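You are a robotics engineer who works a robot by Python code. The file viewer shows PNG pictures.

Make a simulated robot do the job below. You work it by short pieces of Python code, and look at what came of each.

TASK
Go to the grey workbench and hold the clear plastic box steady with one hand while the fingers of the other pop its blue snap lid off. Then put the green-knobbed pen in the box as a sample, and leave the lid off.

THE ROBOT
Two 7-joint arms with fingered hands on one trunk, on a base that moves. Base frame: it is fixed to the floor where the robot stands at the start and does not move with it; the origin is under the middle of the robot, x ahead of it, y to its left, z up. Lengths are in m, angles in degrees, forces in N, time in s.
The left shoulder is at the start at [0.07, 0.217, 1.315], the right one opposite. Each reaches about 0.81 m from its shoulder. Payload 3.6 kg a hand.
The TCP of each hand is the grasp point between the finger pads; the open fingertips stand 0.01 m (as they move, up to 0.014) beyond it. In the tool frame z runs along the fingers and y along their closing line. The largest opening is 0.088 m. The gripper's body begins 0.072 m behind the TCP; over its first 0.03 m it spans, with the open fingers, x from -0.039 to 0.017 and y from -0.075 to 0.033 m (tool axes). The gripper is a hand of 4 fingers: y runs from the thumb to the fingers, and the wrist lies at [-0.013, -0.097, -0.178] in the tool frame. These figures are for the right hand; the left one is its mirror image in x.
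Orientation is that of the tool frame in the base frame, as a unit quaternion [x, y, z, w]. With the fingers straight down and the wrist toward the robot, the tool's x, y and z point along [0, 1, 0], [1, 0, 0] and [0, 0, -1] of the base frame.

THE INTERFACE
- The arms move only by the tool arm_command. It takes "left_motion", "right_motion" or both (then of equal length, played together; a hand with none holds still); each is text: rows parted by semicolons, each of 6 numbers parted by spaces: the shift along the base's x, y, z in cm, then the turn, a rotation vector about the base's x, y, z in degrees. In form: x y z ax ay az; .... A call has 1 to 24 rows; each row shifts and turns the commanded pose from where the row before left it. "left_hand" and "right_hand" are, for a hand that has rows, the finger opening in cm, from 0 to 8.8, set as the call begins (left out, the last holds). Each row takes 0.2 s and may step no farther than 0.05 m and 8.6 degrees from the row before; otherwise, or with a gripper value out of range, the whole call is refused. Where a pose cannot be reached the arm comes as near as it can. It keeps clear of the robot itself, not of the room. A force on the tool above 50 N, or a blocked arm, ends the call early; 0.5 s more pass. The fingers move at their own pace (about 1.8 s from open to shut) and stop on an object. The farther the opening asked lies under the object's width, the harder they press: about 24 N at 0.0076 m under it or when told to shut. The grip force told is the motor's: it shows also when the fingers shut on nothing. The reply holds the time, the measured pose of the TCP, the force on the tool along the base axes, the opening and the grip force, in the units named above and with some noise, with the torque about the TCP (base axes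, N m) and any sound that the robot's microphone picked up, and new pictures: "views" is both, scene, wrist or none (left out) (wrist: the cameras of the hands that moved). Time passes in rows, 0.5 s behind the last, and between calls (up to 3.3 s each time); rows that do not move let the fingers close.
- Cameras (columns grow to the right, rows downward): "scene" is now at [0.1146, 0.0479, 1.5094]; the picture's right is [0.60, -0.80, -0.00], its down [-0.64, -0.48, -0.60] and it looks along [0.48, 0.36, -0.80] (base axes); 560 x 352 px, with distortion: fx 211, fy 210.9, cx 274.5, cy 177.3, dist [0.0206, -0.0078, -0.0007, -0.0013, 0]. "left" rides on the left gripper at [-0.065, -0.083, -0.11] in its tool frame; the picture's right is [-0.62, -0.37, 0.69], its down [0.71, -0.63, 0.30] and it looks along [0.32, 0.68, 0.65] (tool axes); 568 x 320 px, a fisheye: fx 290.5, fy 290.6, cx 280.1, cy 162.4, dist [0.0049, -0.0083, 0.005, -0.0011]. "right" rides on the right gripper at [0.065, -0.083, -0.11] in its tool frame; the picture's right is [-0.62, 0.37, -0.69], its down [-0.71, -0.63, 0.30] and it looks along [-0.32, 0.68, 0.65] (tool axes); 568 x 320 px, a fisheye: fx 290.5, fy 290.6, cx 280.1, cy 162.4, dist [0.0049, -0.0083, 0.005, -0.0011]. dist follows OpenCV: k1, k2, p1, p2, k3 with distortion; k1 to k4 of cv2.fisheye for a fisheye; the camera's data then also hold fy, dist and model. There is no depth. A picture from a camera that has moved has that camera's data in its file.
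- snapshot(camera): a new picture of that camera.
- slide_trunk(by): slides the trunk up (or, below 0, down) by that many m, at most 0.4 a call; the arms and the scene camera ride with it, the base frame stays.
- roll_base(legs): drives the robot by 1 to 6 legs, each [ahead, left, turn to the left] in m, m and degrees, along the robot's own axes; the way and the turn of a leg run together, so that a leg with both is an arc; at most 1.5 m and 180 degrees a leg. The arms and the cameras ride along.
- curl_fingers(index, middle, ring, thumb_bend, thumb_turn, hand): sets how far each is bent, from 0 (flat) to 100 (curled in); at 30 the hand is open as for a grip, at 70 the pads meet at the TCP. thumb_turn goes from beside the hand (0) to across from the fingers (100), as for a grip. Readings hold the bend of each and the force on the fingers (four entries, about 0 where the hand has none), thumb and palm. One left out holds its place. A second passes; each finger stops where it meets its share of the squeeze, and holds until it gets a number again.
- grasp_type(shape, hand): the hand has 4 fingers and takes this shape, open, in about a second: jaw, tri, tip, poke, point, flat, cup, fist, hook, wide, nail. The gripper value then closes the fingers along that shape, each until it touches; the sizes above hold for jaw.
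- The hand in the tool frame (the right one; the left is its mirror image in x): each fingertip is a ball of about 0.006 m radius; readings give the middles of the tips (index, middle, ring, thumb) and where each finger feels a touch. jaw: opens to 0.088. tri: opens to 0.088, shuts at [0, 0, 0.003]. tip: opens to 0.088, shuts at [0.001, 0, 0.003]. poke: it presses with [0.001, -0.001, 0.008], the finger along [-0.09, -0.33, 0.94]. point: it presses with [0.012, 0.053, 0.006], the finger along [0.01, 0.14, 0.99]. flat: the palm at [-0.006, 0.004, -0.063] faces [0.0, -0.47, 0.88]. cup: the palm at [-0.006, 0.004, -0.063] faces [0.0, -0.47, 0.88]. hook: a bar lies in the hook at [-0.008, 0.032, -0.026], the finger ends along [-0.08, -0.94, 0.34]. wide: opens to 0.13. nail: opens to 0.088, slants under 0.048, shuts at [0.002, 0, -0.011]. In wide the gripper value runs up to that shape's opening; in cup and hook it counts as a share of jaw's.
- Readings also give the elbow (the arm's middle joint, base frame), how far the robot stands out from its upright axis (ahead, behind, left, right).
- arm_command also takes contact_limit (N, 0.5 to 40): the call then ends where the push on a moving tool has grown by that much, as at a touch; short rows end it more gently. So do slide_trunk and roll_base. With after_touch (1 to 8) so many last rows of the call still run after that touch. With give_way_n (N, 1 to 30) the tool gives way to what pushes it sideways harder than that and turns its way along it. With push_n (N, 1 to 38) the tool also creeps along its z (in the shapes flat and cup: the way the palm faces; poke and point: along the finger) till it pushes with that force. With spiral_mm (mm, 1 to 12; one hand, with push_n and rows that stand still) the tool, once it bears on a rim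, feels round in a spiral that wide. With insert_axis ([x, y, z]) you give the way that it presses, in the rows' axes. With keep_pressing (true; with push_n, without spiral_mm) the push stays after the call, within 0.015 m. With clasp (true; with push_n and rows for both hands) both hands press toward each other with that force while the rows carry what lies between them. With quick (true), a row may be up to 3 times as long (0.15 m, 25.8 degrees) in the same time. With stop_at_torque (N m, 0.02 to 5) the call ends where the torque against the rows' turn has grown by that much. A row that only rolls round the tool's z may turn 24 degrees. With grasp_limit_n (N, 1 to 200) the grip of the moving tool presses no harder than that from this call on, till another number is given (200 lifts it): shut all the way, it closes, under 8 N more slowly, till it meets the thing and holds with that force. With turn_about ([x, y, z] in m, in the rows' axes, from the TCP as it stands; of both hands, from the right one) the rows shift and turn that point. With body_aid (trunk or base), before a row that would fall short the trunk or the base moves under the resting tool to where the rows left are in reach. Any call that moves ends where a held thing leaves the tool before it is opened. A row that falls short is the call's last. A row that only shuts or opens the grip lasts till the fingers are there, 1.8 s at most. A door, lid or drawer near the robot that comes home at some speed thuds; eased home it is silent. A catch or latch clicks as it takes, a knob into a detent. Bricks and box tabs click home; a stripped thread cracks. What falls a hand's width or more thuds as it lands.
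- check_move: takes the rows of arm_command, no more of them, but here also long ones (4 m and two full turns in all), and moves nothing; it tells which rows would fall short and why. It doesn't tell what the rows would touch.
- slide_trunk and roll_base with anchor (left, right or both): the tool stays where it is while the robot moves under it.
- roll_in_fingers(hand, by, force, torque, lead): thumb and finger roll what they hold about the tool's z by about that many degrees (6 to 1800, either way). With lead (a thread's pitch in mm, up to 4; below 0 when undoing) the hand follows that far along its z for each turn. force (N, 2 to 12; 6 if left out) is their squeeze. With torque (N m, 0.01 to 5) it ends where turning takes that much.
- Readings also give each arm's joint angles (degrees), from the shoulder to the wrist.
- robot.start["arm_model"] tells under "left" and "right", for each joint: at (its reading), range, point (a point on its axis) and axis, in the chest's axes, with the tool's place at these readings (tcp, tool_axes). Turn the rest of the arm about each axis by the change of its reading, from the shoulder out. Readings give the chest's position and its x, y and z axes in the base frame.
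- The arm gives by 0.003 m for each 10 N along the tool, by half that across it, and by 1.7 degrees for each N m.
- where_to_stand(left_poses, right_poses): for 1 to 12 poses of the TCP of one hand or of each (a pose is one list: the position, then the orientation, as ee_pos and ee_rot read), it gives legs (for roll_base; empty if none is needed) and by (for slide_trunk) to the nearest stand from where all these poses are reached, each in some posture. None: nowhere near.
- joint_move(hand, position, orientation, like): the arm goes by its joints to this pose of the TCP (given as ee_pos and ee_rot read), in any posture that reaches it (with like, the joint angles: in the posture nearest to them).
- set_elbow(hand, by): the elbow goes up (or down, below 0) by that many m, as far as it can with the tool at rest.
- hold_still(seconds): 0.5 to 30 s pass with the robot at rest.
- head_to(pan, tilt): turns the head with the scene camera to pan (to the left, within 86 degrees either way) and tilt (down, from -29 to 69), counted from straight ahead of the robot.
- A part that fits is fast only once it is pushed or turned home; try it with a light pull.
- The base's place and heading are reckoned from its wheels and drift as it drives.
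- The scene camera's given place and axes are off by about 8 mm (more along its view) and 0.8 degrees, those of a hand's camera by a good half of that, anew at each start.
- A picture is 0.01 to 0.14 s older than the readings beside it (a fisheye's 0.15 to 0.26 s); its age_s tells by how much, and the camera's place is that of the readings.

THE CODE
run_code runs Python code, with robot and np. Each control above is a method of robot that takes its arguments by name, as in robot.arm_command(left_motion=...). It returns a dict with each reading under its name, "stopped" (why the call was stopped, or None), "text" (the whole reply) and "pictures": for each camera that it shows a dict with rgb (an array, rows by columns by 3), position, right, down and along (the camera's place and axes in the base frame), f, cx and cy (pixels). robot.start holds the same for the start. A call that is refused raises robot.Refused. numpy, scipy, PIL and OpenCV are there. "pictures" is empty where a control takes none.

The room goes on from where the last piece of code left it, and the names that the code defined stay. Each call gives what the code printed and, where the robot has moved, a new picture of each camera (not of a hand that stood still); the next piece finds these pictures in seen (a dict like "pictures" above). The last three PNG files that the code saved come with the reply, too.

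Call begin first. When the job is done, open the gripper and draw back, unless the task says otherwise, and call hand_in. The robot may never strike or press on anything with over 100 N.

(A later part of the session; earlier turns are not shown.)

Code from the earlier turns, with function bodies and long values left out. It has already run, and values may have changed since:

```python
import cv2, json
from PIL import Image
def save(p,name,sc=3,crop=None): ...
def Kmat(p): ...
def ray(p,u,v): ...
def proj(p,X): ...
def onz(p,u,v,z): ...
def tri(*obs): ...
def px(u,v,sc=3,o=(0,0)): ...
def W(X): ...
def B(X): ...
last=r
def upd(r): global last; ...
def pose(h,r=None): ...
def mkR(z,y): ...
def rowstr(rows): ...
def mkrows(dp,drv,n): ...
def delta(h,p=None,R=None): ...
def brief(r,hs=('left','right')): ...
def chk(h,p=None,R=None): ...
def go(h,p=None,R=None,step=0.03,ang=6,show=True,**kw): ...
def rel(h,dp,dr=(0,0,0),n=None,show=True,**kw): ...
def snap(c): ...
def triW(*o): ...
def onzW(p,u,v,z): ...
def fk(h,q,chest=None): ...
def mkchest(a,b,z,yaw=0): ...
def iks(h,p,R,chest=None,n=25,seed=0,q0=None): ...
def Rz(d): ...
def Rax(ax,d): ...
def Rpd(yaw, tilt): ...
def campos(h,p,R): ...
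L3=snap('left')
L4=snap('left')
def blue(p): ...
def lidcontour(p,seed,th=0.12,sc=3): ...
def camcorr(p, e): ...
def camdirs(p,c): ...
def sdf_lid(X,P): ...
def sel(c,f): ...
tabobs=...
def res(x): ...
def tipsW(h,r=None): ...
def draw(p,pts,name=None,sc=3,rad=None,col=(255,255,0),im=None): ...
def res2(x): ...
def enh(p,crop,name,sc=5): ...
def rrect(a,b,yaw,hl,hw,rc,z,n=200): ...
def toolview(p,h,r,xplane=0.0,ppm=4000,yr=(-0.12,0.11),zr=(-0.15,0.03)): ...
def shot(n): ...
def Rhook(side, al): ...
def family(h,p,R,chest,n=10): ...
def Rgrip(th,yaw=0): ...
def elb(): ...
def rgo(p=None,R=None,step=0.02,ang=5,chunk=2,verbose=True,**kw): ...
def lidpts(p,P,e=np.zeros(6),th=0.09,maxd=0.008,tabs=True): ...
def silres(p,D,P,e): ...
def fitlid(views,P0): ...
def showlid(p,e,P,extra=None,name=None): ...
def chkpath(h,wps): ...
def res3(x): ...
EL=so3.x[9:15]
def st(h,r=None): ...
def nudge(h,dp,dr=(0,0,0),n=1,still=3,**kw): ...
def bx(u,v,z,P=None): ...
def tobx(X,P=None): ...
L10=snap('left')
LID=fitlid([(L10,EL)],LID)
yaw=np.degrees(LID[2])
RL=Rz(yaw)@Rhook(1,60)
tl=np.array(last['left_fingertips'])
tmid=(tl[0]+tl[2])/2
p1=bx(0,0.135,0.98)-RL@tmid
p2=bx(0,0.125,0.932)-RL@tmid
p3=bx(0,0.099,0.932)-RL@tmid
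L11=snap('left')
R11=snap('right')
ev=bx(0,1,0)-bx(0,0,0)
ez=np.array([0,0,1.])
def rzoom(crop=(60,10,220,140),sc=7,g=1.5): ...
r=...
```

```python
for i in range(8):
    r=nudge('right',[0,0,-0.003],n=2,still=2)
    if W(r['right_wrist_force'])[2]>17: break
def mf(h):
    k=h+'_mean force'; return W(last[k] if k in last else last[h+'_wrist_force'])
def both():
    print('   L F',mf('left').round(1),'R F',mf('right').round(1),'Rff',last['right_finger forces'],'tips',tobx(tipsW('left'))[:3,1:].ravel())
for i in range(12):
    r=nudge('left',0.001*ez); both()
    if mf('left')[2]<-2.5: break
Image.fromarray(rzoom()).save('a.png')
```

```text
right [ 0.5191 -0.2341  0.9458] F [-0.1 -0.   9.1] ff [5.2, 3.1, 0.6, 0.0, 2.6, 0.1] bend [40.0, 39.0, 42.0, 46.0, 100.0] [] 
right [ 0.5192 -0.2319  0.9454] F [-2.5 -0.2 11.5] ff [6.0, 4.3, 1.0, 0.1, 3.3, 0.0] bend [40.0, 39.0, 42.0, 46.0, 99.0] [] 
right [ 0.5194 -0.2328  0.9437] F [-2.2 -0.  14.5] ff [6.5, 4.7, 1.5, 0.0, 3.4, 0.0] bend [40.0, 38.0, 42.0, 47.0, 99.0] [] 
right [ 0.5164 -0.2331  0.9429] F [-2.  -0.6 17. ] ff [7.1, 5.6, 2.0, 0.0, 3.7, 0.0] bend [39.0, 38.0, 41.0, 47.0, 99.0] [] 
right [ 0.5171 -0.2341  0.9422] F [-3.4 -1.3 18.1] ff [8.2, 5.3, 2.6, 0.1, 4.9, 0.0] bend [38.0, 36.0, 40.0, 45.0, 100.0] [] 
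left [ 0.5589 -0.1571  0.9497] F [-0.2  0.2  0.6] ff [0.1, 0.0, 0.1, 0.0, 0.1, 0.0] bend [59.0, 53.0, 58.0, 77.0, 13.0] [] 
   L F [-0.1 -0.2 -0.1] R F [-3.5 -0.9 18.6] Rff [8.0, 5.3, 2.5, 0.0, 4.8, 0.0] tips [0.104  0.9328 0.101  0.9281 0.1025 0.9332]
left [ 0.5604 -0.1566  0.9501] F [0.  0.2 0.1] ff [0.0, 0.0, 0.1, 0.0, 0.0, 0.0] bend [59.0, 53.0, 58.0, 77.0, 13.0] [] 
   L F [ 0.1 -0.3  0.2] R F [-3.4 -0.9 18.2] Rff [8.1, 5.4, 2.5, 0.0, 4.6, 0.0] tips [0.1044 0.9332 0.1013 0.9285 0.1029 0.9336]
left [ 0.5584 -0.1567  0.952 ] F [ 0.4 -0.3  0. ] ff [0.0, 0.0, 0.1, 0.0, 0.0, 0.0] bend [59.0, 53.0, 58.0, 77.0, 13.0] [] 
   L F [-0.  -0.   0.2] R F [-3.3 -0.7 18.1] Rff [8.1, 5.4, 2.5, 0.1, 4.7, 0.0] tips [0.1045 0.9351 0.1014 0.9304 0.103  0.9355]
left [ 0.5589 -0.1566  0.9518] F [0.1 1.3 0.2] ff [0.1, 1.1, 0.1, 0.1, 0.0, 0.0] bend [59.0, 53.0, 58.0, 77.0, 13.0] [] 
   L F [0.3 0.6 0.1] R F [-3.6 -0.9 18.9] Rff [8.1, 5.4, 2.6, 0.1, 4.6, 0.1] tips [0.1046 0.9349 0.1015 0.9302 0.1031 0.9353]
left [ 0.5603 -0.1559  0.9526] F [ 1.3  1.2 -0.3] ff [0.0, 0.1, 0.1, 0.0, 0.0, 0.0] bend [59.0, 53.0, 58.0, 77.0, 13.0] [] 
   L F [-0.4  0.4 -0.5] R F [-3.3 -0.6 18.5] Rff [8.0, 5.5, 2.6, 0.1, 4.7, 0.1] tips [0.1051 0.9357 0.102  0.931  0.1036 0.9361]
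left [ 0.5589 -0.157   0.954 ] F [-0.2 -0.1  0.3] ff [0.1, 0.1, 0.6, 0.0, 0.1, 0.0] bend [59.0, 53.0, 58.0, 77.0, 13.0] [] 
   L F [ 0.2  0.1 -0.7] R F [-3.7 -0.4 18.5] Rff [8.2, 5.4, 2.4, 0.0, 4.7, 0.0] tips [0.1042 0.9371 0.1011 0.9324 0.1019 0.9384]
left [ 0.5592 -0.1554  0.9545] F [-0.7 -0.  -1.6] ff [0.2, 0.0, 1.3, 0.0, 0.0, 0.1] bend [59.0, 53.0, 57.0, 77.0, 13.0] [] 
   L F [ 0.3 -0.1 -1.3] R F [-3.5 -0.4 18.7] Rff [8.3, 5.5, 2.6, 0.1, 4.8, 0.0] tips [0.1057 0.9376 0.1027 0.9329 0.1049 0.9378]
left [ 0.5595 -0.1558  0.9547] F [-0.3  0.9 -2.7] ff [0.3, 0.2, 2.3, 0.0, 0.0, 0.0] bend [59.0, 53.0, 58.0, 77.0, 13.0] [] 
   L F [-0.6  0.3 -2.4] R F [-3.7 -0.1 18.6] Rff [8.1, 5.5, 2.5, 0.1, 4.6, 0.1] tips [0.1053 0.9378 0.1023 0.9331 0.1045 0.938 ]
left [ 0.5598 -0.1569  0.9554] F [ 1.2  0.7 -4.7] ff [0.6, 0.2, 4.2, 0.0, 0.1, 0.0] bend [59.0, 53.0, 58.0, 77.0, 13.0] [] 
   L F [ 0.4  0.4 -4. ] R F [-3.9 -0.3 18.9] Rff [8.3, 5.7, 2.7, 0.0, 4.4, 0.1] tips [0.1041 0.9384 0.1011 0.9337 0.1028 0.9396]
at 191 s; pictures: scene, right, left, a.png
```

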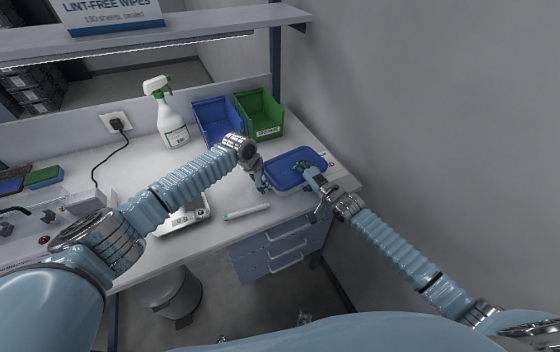

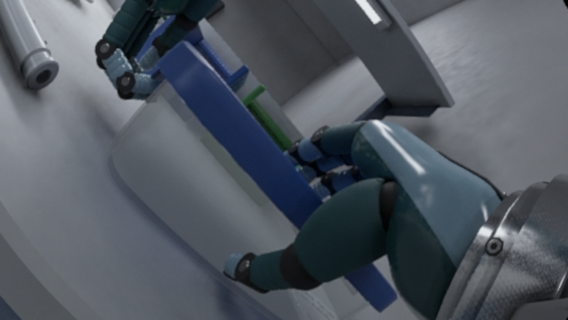

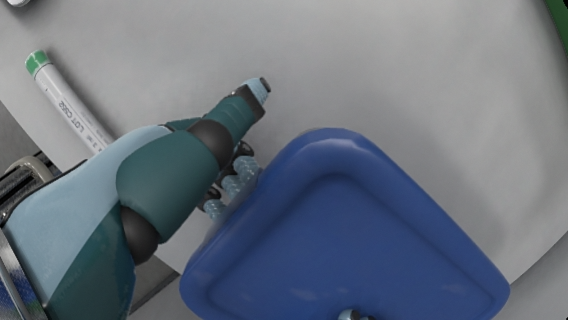

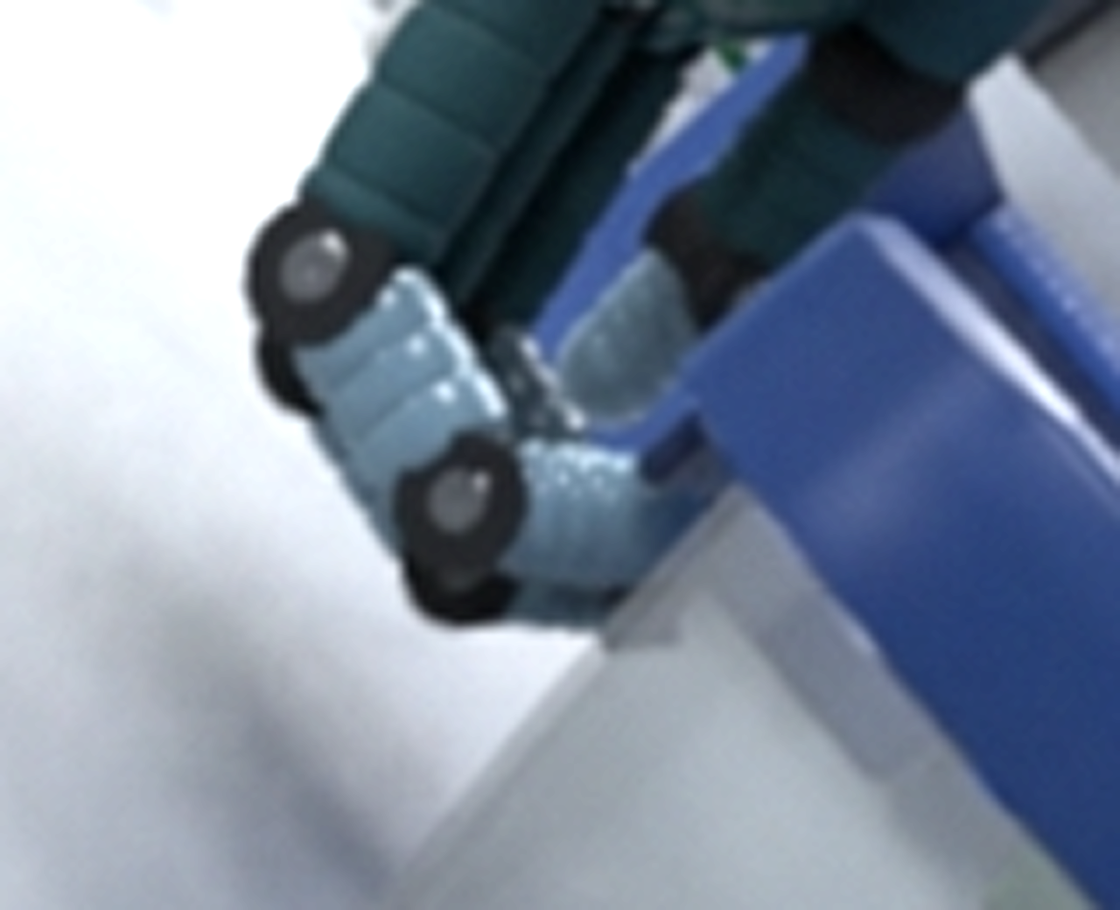

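```python
L12=snap('left'); LIDt=fitlid([(L12,EL)],LID); print(last['text'].split('left_touch')[1].split('\n')[0])
ims=[]
for i in range(6):
    dz=0.0007 if mf('left')[2]>-5 else 0
    r=nudge('left',0.001*ev+dz*ez); both()
    if i%3==2: ims.append(rzoom(sc=6))
Image.fromarray(np.hstack(ims)).save('a.png')
```

```text
lid [ 0.5622 -0.2349  0.1241] rms mm 0.5063348551026362 106
: [[-0.0073, 0.023, -0.0159], -, [0.0242, 0.023, -0.0157], -]
left [ 0.5621 -0.1564  0.9559] F [ 0.6  1.1 -7.8] ff [1.9, 0.9, 5.6, 0.1, 0.1, 0.1] bend [59.0, 53.0, 58.0, 77.0, 13.0] [] 
   L F [ 0.   0.5 -7.6] R F [-2.7  0.2 18.3] Rff [8.5, 5.6, 2.3, 0.0, 4.0, 0.1] tips [0.1044 0.939  0.1013 0.9342 0.1036 0.9394]
left [ 0.5621 -0.1559  0.9556] F [ 1.4 -1.7 -7.2] ff [1.7, 0.0, 5.4, 0.0, 0.1, 0.0] bend [60.0, 52.0, 58.0, 77.0, 13.0] [] 
   L F [ 0.5 -1.1 -7.6] R F [-3.2  0.5 18.4] Rff [8.5, 5.7, 2.1, 0.0, 4.1, 0.1] tips [0.1046 0.9382 0.1018 0.9339 0.1038 0.9392]
left [ 0.5609 -0.1544  0.9567] F [-0.3 -1.1 -8.3] ff [1.9, 0.0, 6.3, 0.0, 0.1, 0.0] bend [59.0, 52.0, 58.0, 77.0, 13.0] [] 
   L F [ 0.5 -1.5 -8.7] R F [-2.5  0.5 18.5] Rff [8.5, 5.7, 2.3, 0.0, 3.8, 0.0] tips [0.1065 0.9396 0.1034 0.935  0.1054 0.9404]
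left [ 0.5619 -0.1547  0.9558] F [ 0.9 -1.5 -8.6] ff [2.0, 0.0, 6.5, 0.0, 0.0, 0.0] bend [60.0, 52.0, 58.0, 77.0, 13.0] [] 
   L F [ 0.9 -2.1 -8.1] R F [-2.2  1.  18.3] Rff [8.6, 5.8, 2.3, 0.1, 3.8, 0.1] tips [0.1061 0.9387 0.103  0.9341 0.105  0.9394]
left [ 0.5605 -0.1532  0.9545] F [ 1.4 -2.7 -7.2] ff [1.1, 0.0, 6.2, 0.1, 0.1, 0.0] bend [59.0, 52.0, 58.0, 77.0, 13.0] [] 
   L F [ 1.4 -2.6 -7.5] R F [-2.1  1.  18.7] Rff [8.5, 5.7, 2.3, 0.1, 3.7, 0.1] tips [0.1079 0.937  0.1047 0.9328 0.1067 0.9381]
left [ 0.5597 -0.1491  0.9571] F [ 0.2  2.5 -3.7] ff [0.0, 0.0, 6.4, 0.0, 0.0, 0.0] bend [60.0, 52.0, 59.0, 77.0, 13.0] [] 
   L F [ 0.1  2.2 -4.8] R F [-1.3  0.  17.6] Rff [8.5, 5.7, 2.1, 0.1, 3.1, 0.1] tips [0.112  0.9412 0.1089 0.9355 0.1111 0.9422]
at 200 s; pictures: scene, left, a.png
```

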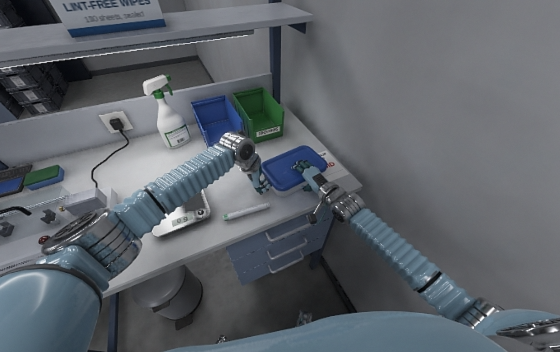

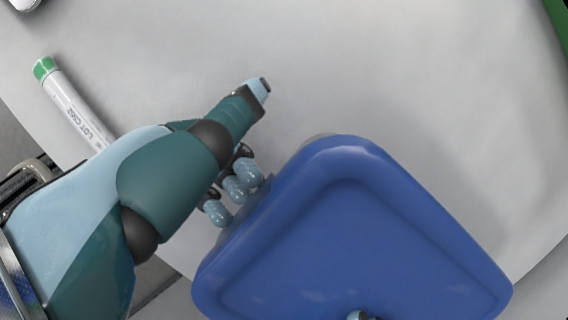

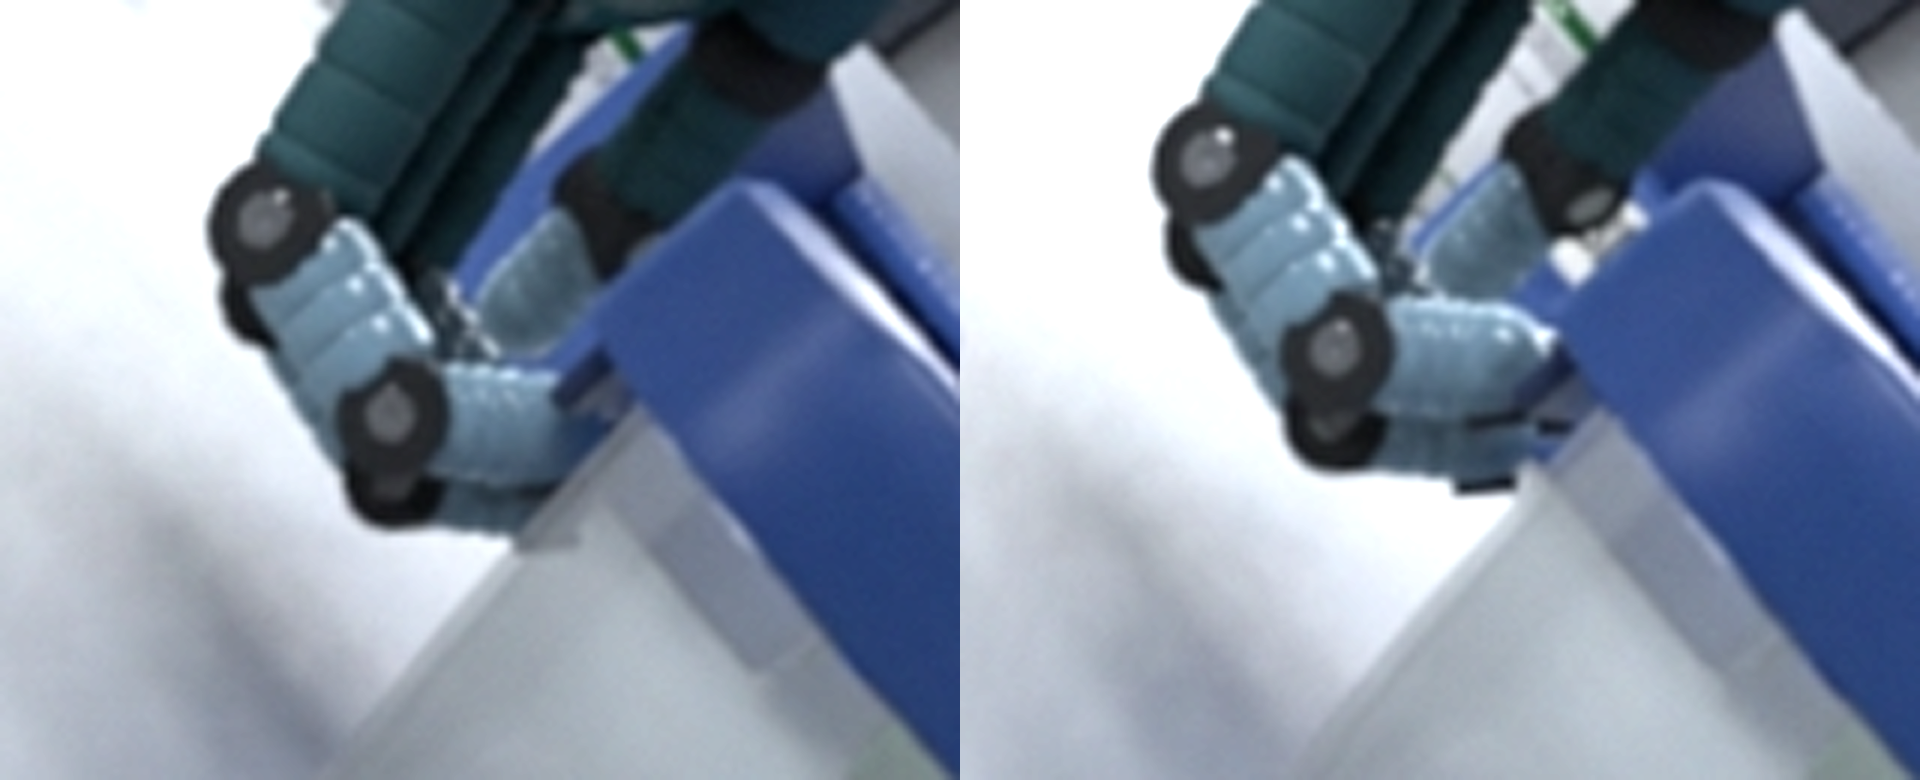

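```python
def touchW(h):
    t=[l for l in last['text'].split('\n') if l.startswith(h+'_touch')]
    if not t: return []
    v=eval(t[0].split(':',1)[1].replace('-,','None,').replace(', -]',', None]')); p,R=pose(h); tp=np.array(last[h+'_fingertips'])
    return [None if x is None else (tobx(p+R@np.array(x))[0].round(4), (tobx(p+R@np.array(x))[0]-tobx(p+R@tp[i])[0]).round(4)) for i,x in enumerate(v[:4])]
print(touchW('left'))
r=nudge('left',-0.008*ez+0.008*ev,n=3); both()
L13=snap('left'); LID=fitlid([(L13,EL)],LID)
c3,c4=[camcorr(p,EL) for p in(L3,L4)]
for t in tabobs: print(triW((c3,*px(*t[0])),(c4,*px(*t[1]))))
im=cv2.resize(np.ascontiguousarray(L13['rgb'][120:300,180:360]),None,fx=6,fy=6,interpolation=cv2.INTER_CUBIC); Image.fromarray(np.clip(im*1.4,0,255).astype(np.uint8)).save('a.png')
Image.fromarray(rzoom()).save('b.png')
```

```text
[None, None, (array([-0.0152,  0.1051,  0.9414]), array([-0.0025, -0.006 , -0.0008])), None]
left [ 0.5586 -0.1419  0.9477] F [ 0.9  0.4 -0.1] ff [0.0, 0.1, 0.1, 0.1, 0.1, 0.0] bend [59.0, 52.0, 58.0, 77.0, 13.0] [] 
   L F [ 0.2 -0.  -0.3] R F [-0.6  0.2 17.1] Rff [8.5, 5.7, 2.0, 0.0, 2.7, 0.0] tips [0.1195 0.9301 0.1163 0.9262 0.1175 0.9315]
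lid [ 0.5629 -0.2343  0.127 ] rms mm 0.29913838684106236 92
(array([ 0.5217, -0.1363,  0.9621]), [0.0, 0.0])
(array([ 0.5222, -0.1379,  0.9412]), [0.0002, 0.0002])
(array([ 0.5716, -0.1369,  0.9412]), [0.0001, 0.0001])
(array([ 0.5721, -0.1375,  0.9608]), [0.0005, 0.0005])
(array([ 0.49  , -0.0877,  0.9152]), [0.0003, 0.0003])
at 204 s; pictures: scene, left, a.png, b.png
```

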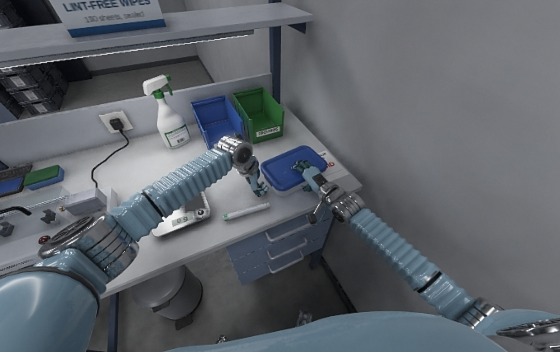

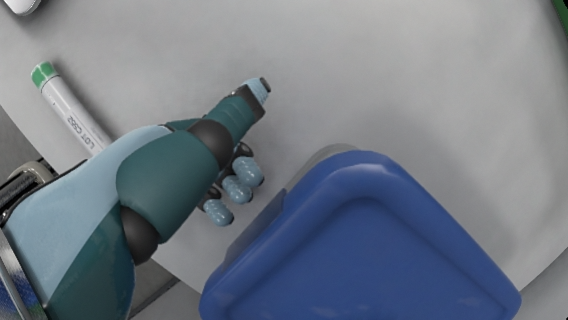

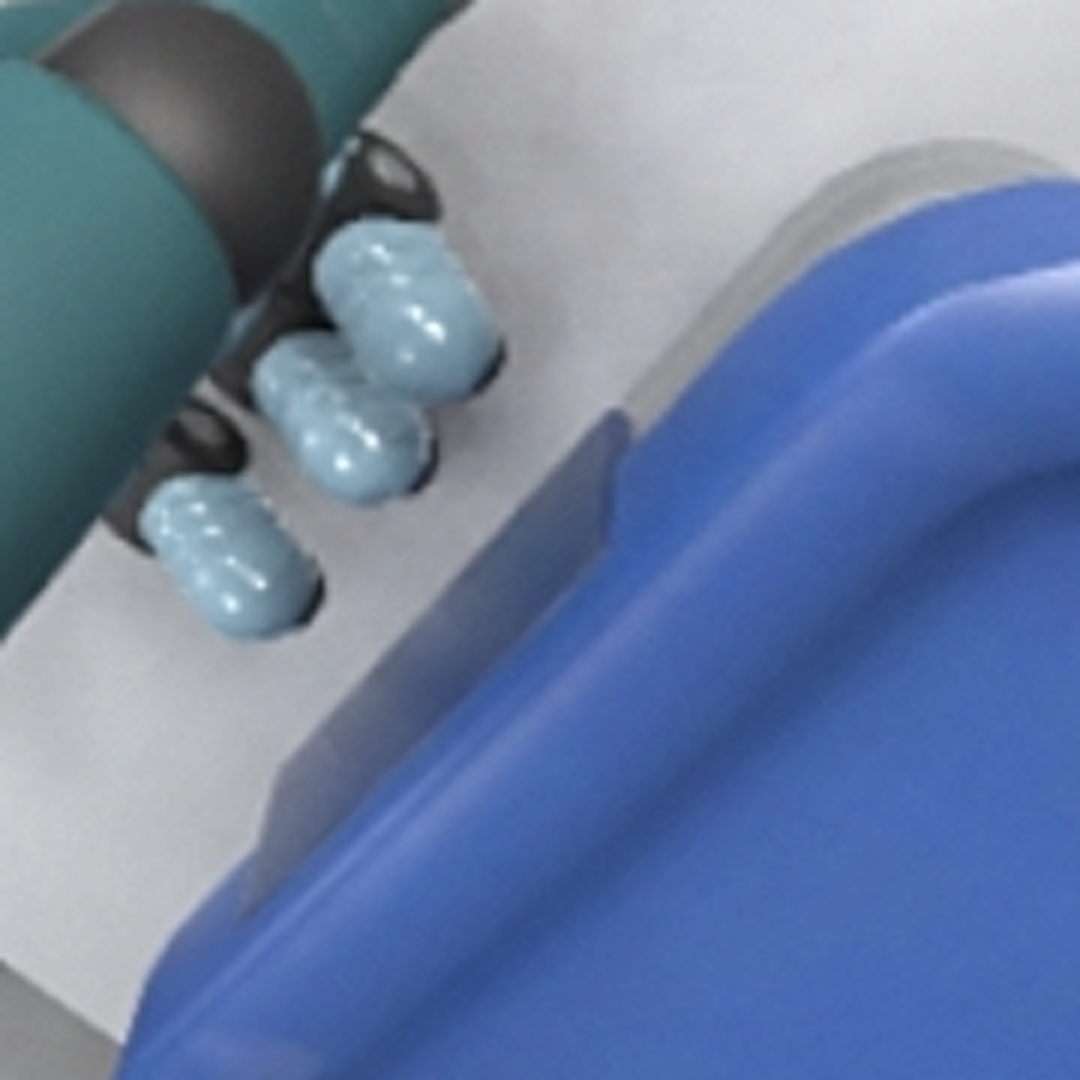

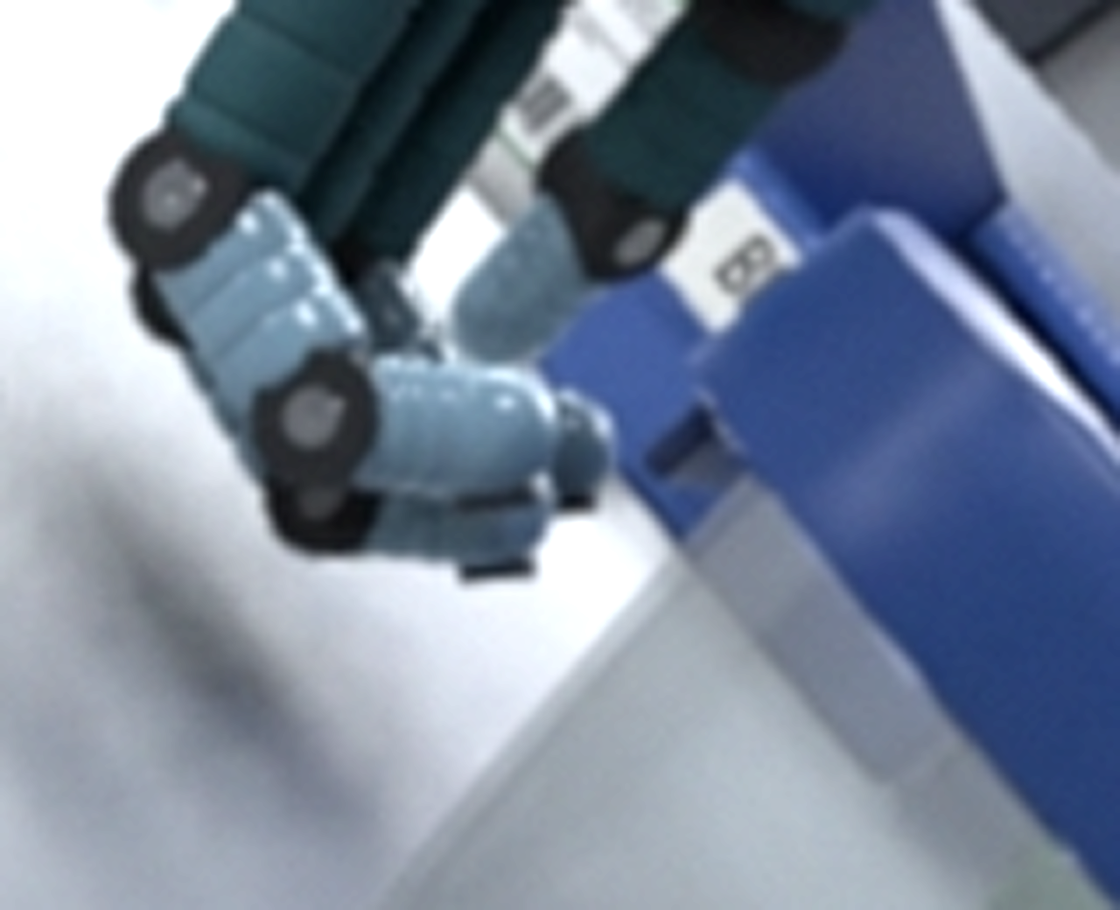

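```python
ev=bx(0,1,0)-bx(0,0,0); eu=bx(1,0,0)-bx(0,0,0)
yaw=np.degrees(LID[2]); RL2=Rz(yaw-17)@Rhook(1,62)
tl=np.array(last['left_fingertips'])
r=go('left',bx(0.004,0.118,0.931)-RL2@tl[0],RL2,step=0.004,ang=4,show=False); st('left'); print(tobx(tipsW('left')))
r=nudge('left',-0.012*ev,n=4); both()
for i in range(10):
    r=nudge('left',-0.001*ev,still=2); both()
    if max(r['left_finger forces'][:3])>0.8: break
print(touchW('left'))
```

```text
left [ 0.541  -0.1406  0.9516] F [-0.5 -0.  -0.1] ff [0.0, 0.1, 0.0, 0.0, 0.0, 0.1] bend [59.0, 52.0, 58.0, 77.0, 13.0] [] 
[[ 0.0043  0.1179  0.9331]
 [-0.0126  0.1195  0.9292]
 [-0.0267  0.1254  0.9345]
 [ 0.0444  0.131   0.9336]]
left [ 0.542  -0.1535  0.9517] F [ 0.3 -0.8 -0.4] ff [0.0, 0.1, 0.1, 0.1, 0.0, 0.0] bend [59.0, 52.0, 58.0, 77.0, 13.0] [] 
   L F [ 0.2  0.  -0.4] R F [-0.9  0.3 17.2] Rff [8.3, 6.1, 1.9, 0.1, 2.4, 0.0] tips [0.105  0.9332 0.1066 0.9293 0.1125 0.9346]
left [ 0.542  -0.1545  0.951 ] F [-0.1  0.1 -0.3] ff [0.0, 0.1, 0.1, 0.0, 0.0, 0.1] bend [59.0, 52.0, 58.0, 77.0, 13.0] [] 
   L F [-0.2 -0.3 -0.2] R F [-1.2  0.1 17.4] Rff [8.3, 6.1, 2.0, 0.0, 2.4, 0.0] tips [0.104  0.9325 0.1057 0.9287 0.1114 0.9339]
left [ 0.5417 -0.1549  0.9521] F [ 1.1 -0.3 -0.4] ff [0.0, 0.1, 0.0, 0.0, 0.0, 0.0] bend [59.0, 52.0, 58.0, 77.0, 13.0] [] 
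   L F [-0.1  0.2 -0.1] R F [-0.5  0.1 17.1] Rff [8.3, 6.3, 2.0, 0.1, 2.4, 0.0] tips [0.1037 0.9336 0.1053 0.9298 0.1111 0.935 ]
left [ 0.5414 -0.1553  0.9513] F [ 0.5 -0.2 -0.8] ff [0.0, 0.0, 0.0, 0.0, 0.0, 0.0] bend [59.0, 52.0, 58.0, 77.0, 13.0] [] 
   L F [ 0.   0.1 -0. ] R F [-1.2  0.5 16.4] Rff [8.3, 6.3, 2.0, 0.0, 2.4, 0.0] tips [0.1033 0.9328 0.1049 0.929  0.1107 0.9342]
left [ 0.5427 -0.1568  0.9514] F [-0.3  0.5 -0.5] ff [0.0, 0.1, 0.1, 0.0, 0.0, 0.0] bend [59.0, 52.0, 58.0, 77.0, 13.0] [] 
   L F [ 0.1 -0.  -0.5] R F [-1.3  0.3 17.3] Rff [8.3, 6.1, 2.0, 0.0, 2.4, 0.0] tips [0.1016 0.9329 0.1033 0.9291 0.109  0.9343]
left [ 0.5423 -0.1576  0.9512] F [-0.3  0.1  0.5] ff [0.7, 0.0, 0.0, 0.0, 0.1, 0.1] bend [59.0, 52.0, 58.0, 77.0, 13.0] [] 
   L F [-0.6  0.7 -0.5] R F [-1.   0.2 17.1] Rff [8.3, 6.1, 1.9, 0.1, 2.4, 0.1] tips [0.1009 0.9327 0.1026 0.9289 0.1084 0.9341]
left [ 0.5424 -0.1573  0.9515] F [-0.8  4.1  0.4] ff [4.0, 0.1, 0.0, 0.1, 0.0, 0.0] bend [59.0, 52.0, 58.0, 77.0, 13.0] [] 
   L F [-1.7  3.  -0.3] R F [-0.4 -0.5 16.9] Rff [8.2, 6.0, 1.9, 0.0, 2.1, 0.1] tips [0.1012 0.933  0.1029 0.9292 0.1086 0.9345]
[(array([0.0042, 0.0939, 0.9332]), array([ 0.0007, -0.0073,  0.0002])), None, None, None]
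at 214 s; pictures: scene, left
```

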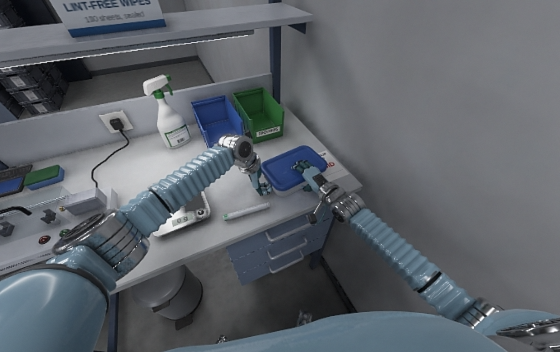

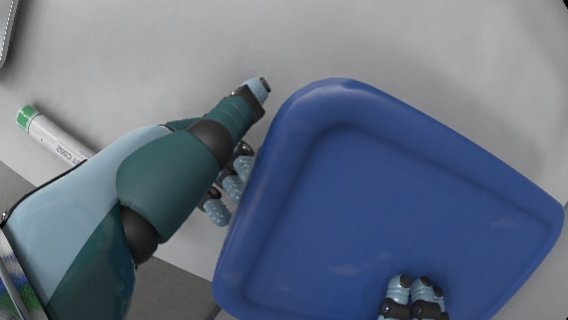

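```python
r=nudge('left',0.0013*ev+0.002*ez,still=2); both()
for i in range(10):
    r=nudge('left',0.001*ez,still=2); both()
    if mf('left')[2]<-7: break
print(touchW('left')); ims=[rzoom(sc=6)]
for i in range(3):
    r=nudge('left',0.0018*ev+0.0003*ez,still=2); both(); print(touchW('left'))
    if mf('left')[2]>-3: break
ims.append(rzoom(sc=6)); Image.fromarray(np.hstack(ims)).save('a.png')
```

```text
left [ 0.5426 -0.1566  0.9541] F [-1.   0.9 -1.2] ff [2.2, 0.1, 0.0, 0.0, 0.1, 0.0] bend [59.0, 52.0, 58.0, 77.0, 13.0] [] 
   L F [-0.3  2.6 -1.3] R F [-1.3 -0.3 16.8] Rff [8.4, 6.2, 2.0, 0.0, 2.3, 0.1] tips [0.1014 0.9362 0.1035 0.9318 0.1093 0.9371]
left [ 0.5422 -0.1563  0.954 ] F [-1.1  2.6 -1.3] ff [2.6, 0.0, 0.0, 0.1, 0.0, 0.0] bend [60.0, 52.0, 58.0, 77.0, 13.0] [] 
   L F [-0.6  2.3 -1.1] R F [-1.2 -0.3 16.8] Rff [8.4, 5.9, 1.9, 0.0, 2.3, 0.1] tips [0.1025 0.936  0.1039 0.9317 0.1097 0.9369]
left [ 0.5425 -0.156   0.9553] F [-0.2  2.6 -0.9] ff [2.5, 0.0, 0.0, 0.0, 0.0, 0.1] bend [60.0, 52.0, 58.0, 77.0, 13.0] [] 
   L F [-0.9  2.3 -0.3] R F [-0.9 -0.4 16.8] Rff [8.4, 6.2, 2.1, 0.1, 2.2, 0.0] tips [0.1027 0.9373 0.1042 0.933  0.11   0.9382]
left [ 0.5423 -0.1566  0.957 ] F [-0.9  1.8 -1. ] ff [2.9, 0.1, 0.0, 0.0, 0.0, 0.1] bend [59.0, 52.0, 58.0, 77.0, 13.0] [] 
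   L F [-0.2  2.4 -1.5] R F [-0.3 -0.4 16.9] Rff [8.8, 5.3, 2.2, 0.0, 2.6, 0.0] tips [0.1022 0.939  0.1037 0.9347 0.1095 0.94  ]
left [ 0.5429 -0.1578  0.9568] F [-0.7  2.2 -2.5] ff [3.9, 0.1, 0.4, 0.0, 0.0, 0.0] bend [58.0, 52.0, 58.0, 77.0, 13.0] [] 
   L F [-0.9  2.2 -2.2] R F [-0.7  0.3 17.1] Rff [8.9, 5.4, 2.1, 0.0, 2.5, 0.1] tips [0.1025 0.9376 0.1023 0.9345 0.1081 0.9397]
left [ 0.5427 -0.1577  0.9571] F [ 0.9  1.9 -4. ] ff [5.1, 0.0, 0.5, 0.1, 0.0, 0.1] bend [58.0, 52.0, 58.0, 77.0, 13.0] [] 
   L F [ 0.1  2.3 -4.2] R F [-1.3  0.2 17.4] Rff [8.7, 5.5, 2.1, 0.0, 2.8, 0.0] tips [0.1026 0.9379 0.1024 0.9348 0.1083 0.94  ]
left [ 0.5426 -0.1577  0.9573] F [-0.5  2.  -5.5] ff [6.3, 0.0, 0.6, 0.0, 0.1, 0.1] bend [58.0, 52.0, 58.0, 77.0, 13.0] [] 
   L F [ 0.1  2.5 -5.4] R F [-1.9  0.1 17. ] Rff [8.9, 5.5, 2.1, 0.1, 2.5, 0.0] tips [0.1025 0.938  0.1023 0.9349 0.1081 0.9401]
left [ 0.5431 -0.1562  0.9585] F [ 0.1  2.6 -7.7] ff [8.0, 0.0, 0.9, 0.0, 0.0, 0.0] bend [58.0, 52.0, 58.0, 77.0, 13.0] [] 
   L F [ 0.5  2.5 -6.8] R F [-2.3  0.7 17.4] Rff [8.9, 5.7, 2.1, 0.0, 2.9, 0.1] tips [0.1029 0.9398 0.1038 0.9361 0.1096 0.9413]
left [ 0.5432 -0.1562  0.9589] F [-1.2  2.2 -7.2] ff [8.7, 0.0, 0.8, 0.0, 0.0, 0.0] bend [58.0, 52.0, 58.0, 77.0, 13.0] [] 
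   L F [ 0.1  2.7 -7.6] R F [-2.1 -0.3 17.3] Rff [9.2, 5.9, 2.3, 0.0, 2.7, 0.0] tips [0.1018 0.9402 0.1038 0.9365 0.1096 0.9417]
[(array([0.0045, 0.102 , 0.9428]), array([-0.0002,  0.0002,  0.0026])), None, (array([-0.025 ,  0.1049,  0.9429]), array([ 0.0015, -0.0046,  0.0012])), None]
left [ 0.5424 -0.1567  0.9588] F [ 1.2  0.3 -9.2] ff [9.6, 0.1, 0.4, 0.0, 0.0, 0.0] bend [59.0, 52.0, 60.0, 77.0, 13.0] [] 
   L F [ 0.4  0.6 -8.9] R F [-0.7  0.1 17.8] Rff [9.0, 6.3, 2.1, 0.0, 1.9, 0.1] tips [0.1019 0.9408 0.1034 0.9364 0.1096 0.9436]
[(array([0.0043, 0.1019, 0.9436]), array([ 0.0009, -0.    ,  0.0027])), None, (array([-0.0252,  0.104 ,  0.9446]), array([ 0.0021, -0.0056,  0.001 ])), None]
left [ 0.5436 -0.1552  0.9594] F [  1.4  -0.2 -10.8] ff [9.6, 0.0, 0.1, 0.1, 0.0, 0.1] bend [60.0, 52.0, 58.0, 77.0, 13.0] [] 
   L F [ 0.7 -0.7 -9.3] R F [-0.7  1.  17.7] Rff [9.1, 6.2, 2.1, 0.0, 2.0, 0.1] tips [0.104  0.9409 0.1047 0.937  0.1106 0.9424]
[(array([0.0033, 0.1033, 0.9439]), array([-0.0004, -0.0007,  0.003 ])), None, None, None]
left [ 0.5433 -0.1529  0.9607] F [  0.7  -2.8 -10.1] ff [10.4, 0.1, 0.0, 0.1, 0.0, 0.0] bend [60.0, 52.0, 58.0, 77.0, 13.0] [] 
   L F [  0.7  -2.  -10.2] R F [-0.6  1.7 17.6] Rff [9.1, 6.4, 2.3, 0.0, 1.7, 0.0] tips [0.1052 0.9424 0.107  0.9383 0.1129 0.9437]
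[(array([0.005 , 0.105 , 0.9465]), array([ 0.    , -0.0002,  0.0041])), None, None, None]
at 226 s; pictures: scene, left, a.png
```

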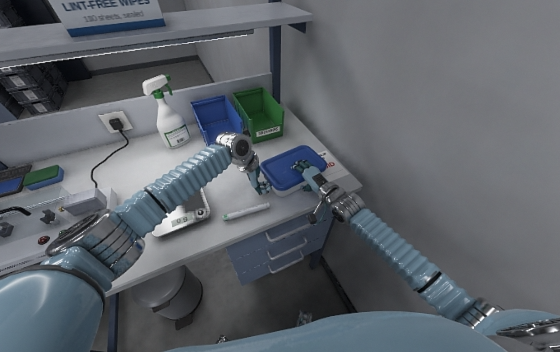

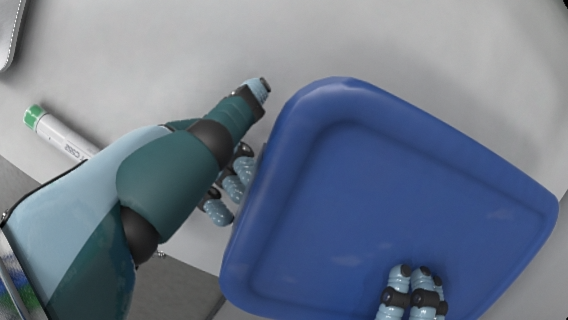

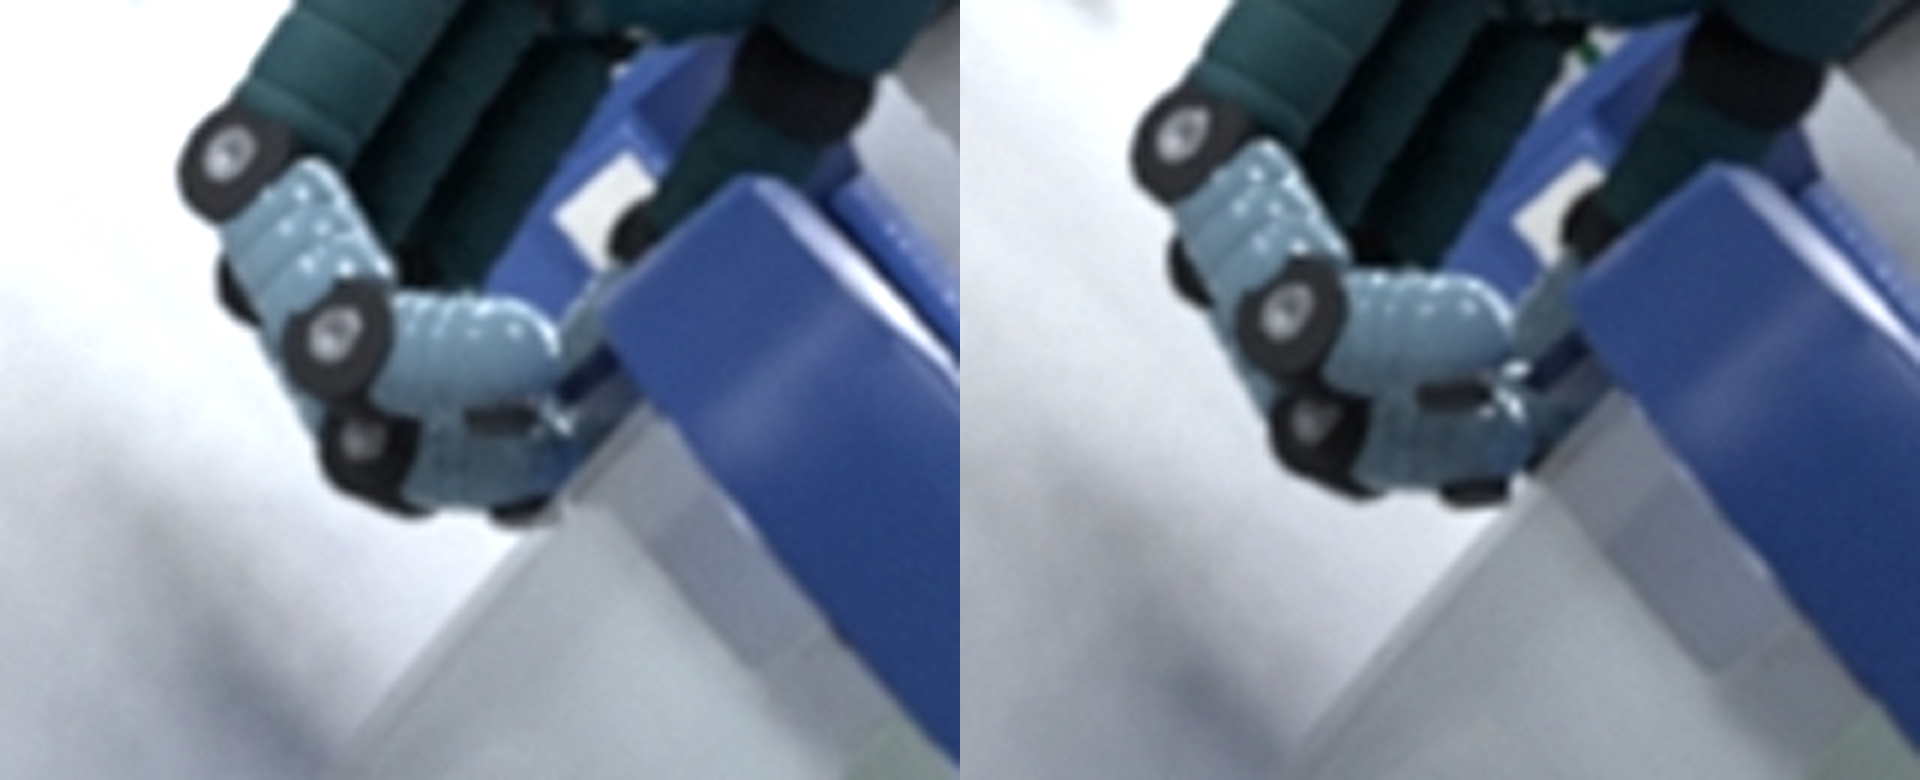

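```python
ims=[]
for i in range(5):
    r=nudge('left',0.002*ev,still=2); both(); print(touchW('left'))
    if i in(1,4): ims.append(rzoom(sc=6))
    if mf('left')[2]>-3 or mf('left')[1]<-8: break
ims.append(rzoom(sc=6)); Image.fromarray(np.hstack([ims[0],ims[-1]])).save('a.png')
```

```text
left [ 0.5415 -0.1516  0.9617] F [ 0.8 -2.6 -9.4] ff [9.1, 0.0, 0.1, 0.0, 0.0, 0.1] bend [59.0, 52.0, 58.0, 77.0, 13.0] [] 
   L F [ 0.5 -2.6 -9.1] R F [-0.7  2.  18.6] Rff [9.5, 6.4, 2.0, 0.0, 1.7, 0.0] tips [0.1074 0.9439 0.1085 0.9392 0.1145 0.9447]
[(array([0.003 , 0.1072, 0.9465]), array([ 0.0012, -0.0001,  0.0026])), None, None, None]
left [ 0.5414 -0.1478  0.9608] F [-0.7  0.4 -6.4] ff [11.4, 0.0, 0.0, 0.0, 0.1, 0.1] bend [60.0, 52.0, 58.0, 77.0, 13.0] [] 
   L F [ 0.5  0.1 -7.5] R F [ 0.2  1.  16.6] Rff [8.3, 6.1, 2.2, 0.0, 1.2, 0.0] tips [0.1106 0.9437 0.1124 0.9384 0.1183 0.9439]
[(array([0.004 , 0.1043, 0.9433]), array([ 0.0012, -0.0063, -0.0003])), None, None, None]
left [ 0.5406 -0.1477  0.9606] F [ 0.8 -1.8 -5.2] ff [6.0, 0.1, 0.0, 0.1, 0.0, 0.0] bend [60.0, 52.0, 58.0, 77.0, 13.0] [] 
   L F [ 1.  -1.7 -6. ] R F [-1.   1.4 16.7] Rff [8.5, 6.3, 1.6, 0.0, 1.1, 0.0] tips [0.1108 0.9435 0.1125 0.9382 0.1185 0.9437]
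[(array([0.0036, 0.1039, 0.9428]), array([ 0.0016, -0.0069, -0.0008])), None, None, None]
left [ 0.5404 -0.145   0.9622] F [-0.4 -0.   0.2] ff [0.0, 0.0, 0.1, 0.0, 0.1, 0.1] bend [60.0, 52.0, 58.0, 77.0, 13.0] [] 
   L F [ 0.  -0.  -0.4] R F [ 0.3  0.9 15.7] Rff [8.5, 5.7, 1.6, 0.0, 0.8, 0.0] tips [0.1135 0.9453 0.1153 0.9399 0.1212 0.9454]
[]
at 232 s; pictures: scene, left, a.png
```

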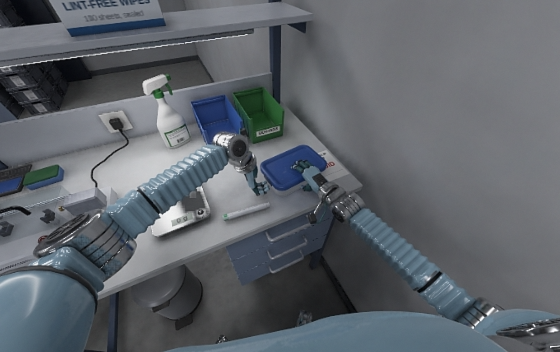

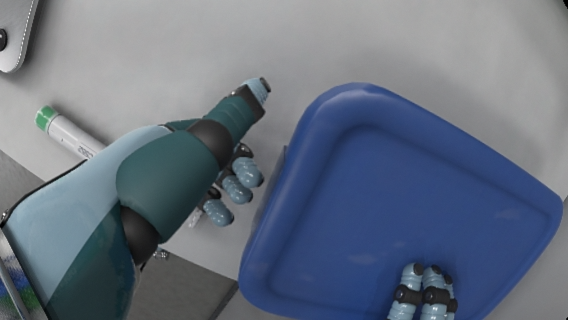

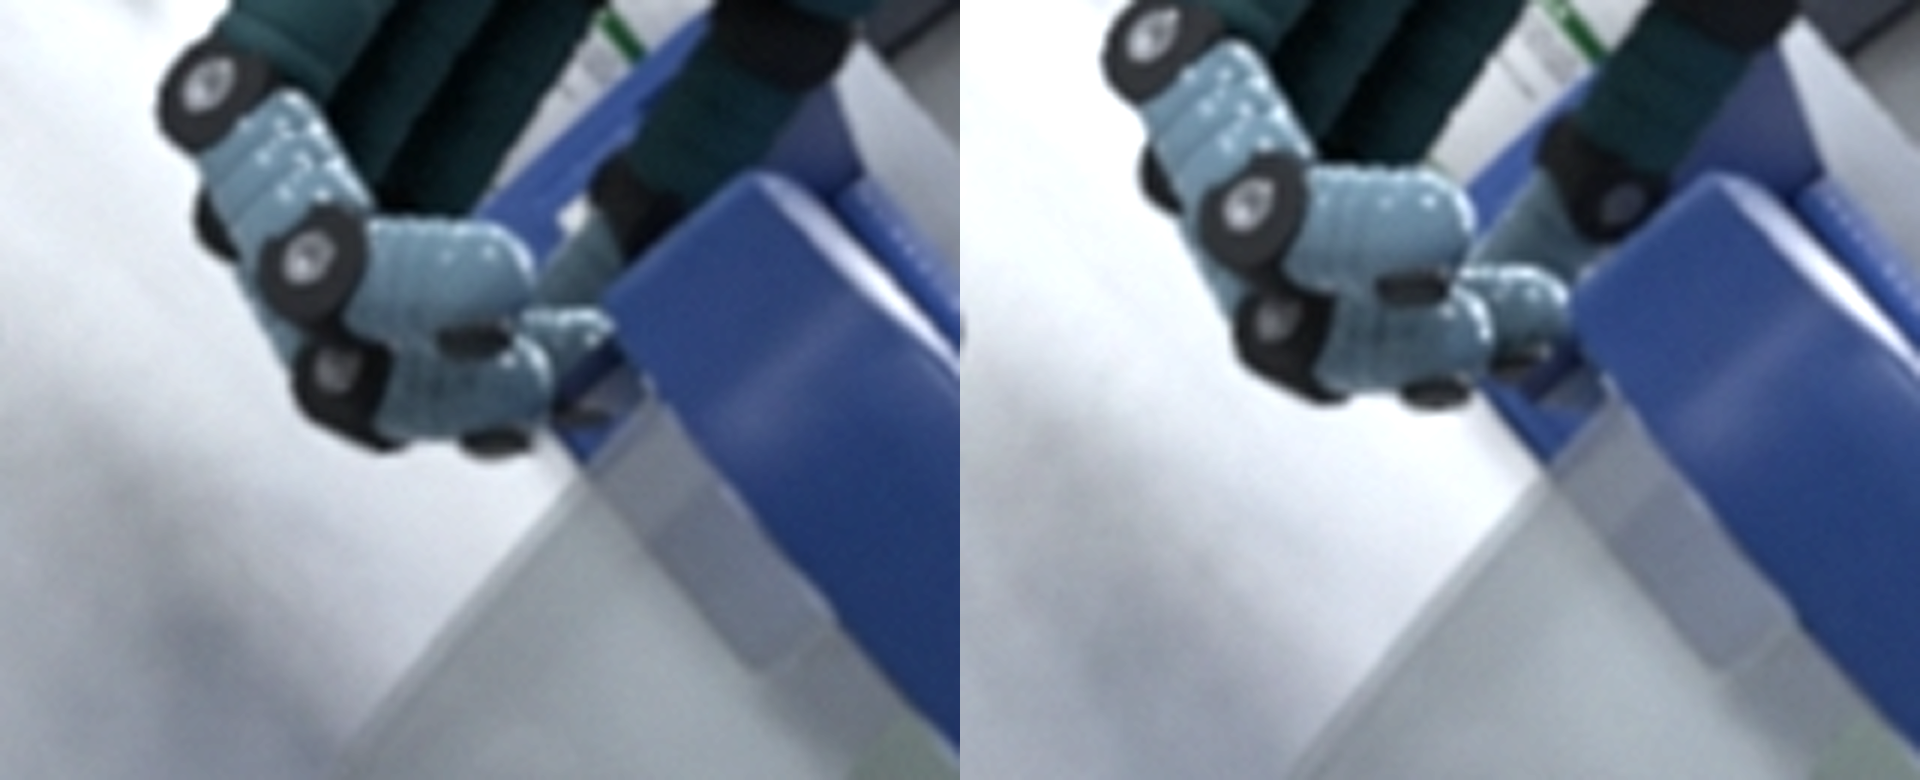

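```python
r=nudge('right',[0,0,-0.002],n=2,still=2)
r=nudge('left',0.04*ev+0.01*ez,n=4,still=0)
RG=Rgrip(25,yaw)
wp=[(bx(0,0.17,1.02),pose('left')[1]),(bx(0,0.17,1.02),RG),(bx(0,0.10,0.94),RG),(bx(0,0.06,0.92),RG)]
chkpath('left',wp)
r=go('left',*wp[0],step=0.015); r=go('left',*wp[1],ang=4)
r=upd(robot.grasp_type(shape='tip',hand='left')); r=nudge('left',[0,0,0],still=6,left_hand=6.6); print(r['left_fingertips']); st('right')
```

```text
right [ 0.5188 -0.2328  0.9391] F [-0.2  1.  18.4] ff [9.2, 7.1, 1.9, 0.1, 1.2, 0.0] bend [36.0, 34.0, 37.0, 46.0, 100.0] [] 
left [ 0.5338 -0.1047  0.9719] F [ 0.1 -0.4  0.7] ff [0.0, 0.0, 0.0, 0.1, 0.1, 0.0] bend [60.0, 52.0, 58.0, 77.0, 13.0] [] 
every row is in reach
left fingertips at the last pose, as now bent (base frame): [[0.577, 0.179, 0.932], [0.579, 0.183, 0.916], [0.569, 0.187, 0.904], [0.585, 0.19, 0.973]]
left p [ 0.5421 -0.0665  1.0211] z [-0.14 -0.87 -0.47] y [ 0.08  0.47 -0.88] F [-0.4  0.6  0.4] open 0.0396 grip 0.1 ff [0.1, 0.1, 0.0, 0.1, 0.0, 0.1]
    q [63.3, 29.4, -65.6, 83.4, 80.7, -77.2, 142.5] elb [0.378 0.319 1.16 ] bend [60.0, 52.0, 58.0, 77.0, 13.0]
   > right_touch: [[0.0058, 0.0429, 0.0036], [-0.0086, 0.0438, 0.0058], [-0.0231, 0.0404, 0.0021], [0.0, -0.0262, 0.0057]]
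   > left joints allow a turn about the tool's z of: [360.0, -70.0]
   > stops so far: 1
left p [ 0.5425 -0.065   1.0191] z [ 0.12 -0.9  -0.43] y [0.99 0.13 0.  ] F [ 0.5 -0.8  0.4] open 0.0396 grip 0.0 ff [0.0, 0.0, 0.0, 0.0, 0.0, 0.1]
    q [49.1, 44.6, -76.1, 109.0, -5.7, -36.7, 145.9] elb [0.331 0.396 1.131] bend [60.0, 52.0, 58.0, 77.0, 13.0]
   > right_touch: [[0.0065, 0.0422, 0.0036], [-0.0093, 0.0437, 0.006], [-0.0226, 0.0394, 0.0034], [0.0006, -0.0262, 0.0067]]
   > left joints allow a turn about the tool's z of: [30.0, -140.0]
   > stops so far: 1
left [ 0.5424 -0.0648  1.019 ] F [-0.1 -0.3  0.6] ff [0.0, 0.1, 0.0, 0.1, 0.0, 0.0] bend [40.0, 93.0, 95.0, 38.0, 100.0] [] 
[[-0.0003, 0.0392, 0.0029], [0.0069, -0.0041, -0.0397], [0.0212, -0.0056, -0.0461], [0.0001, -0.0403, 0.0031]]
right [ 0.5188 -0.2329  0.9391] F [-0.8  1.1 18. ] ff [9.1, 6.9, 1.9, 0.0, 1.2, 0.0] bend [36.0, 34.0, 37.0, 46.0, 100.0] []
at 246 s; pictures: scene, left
```

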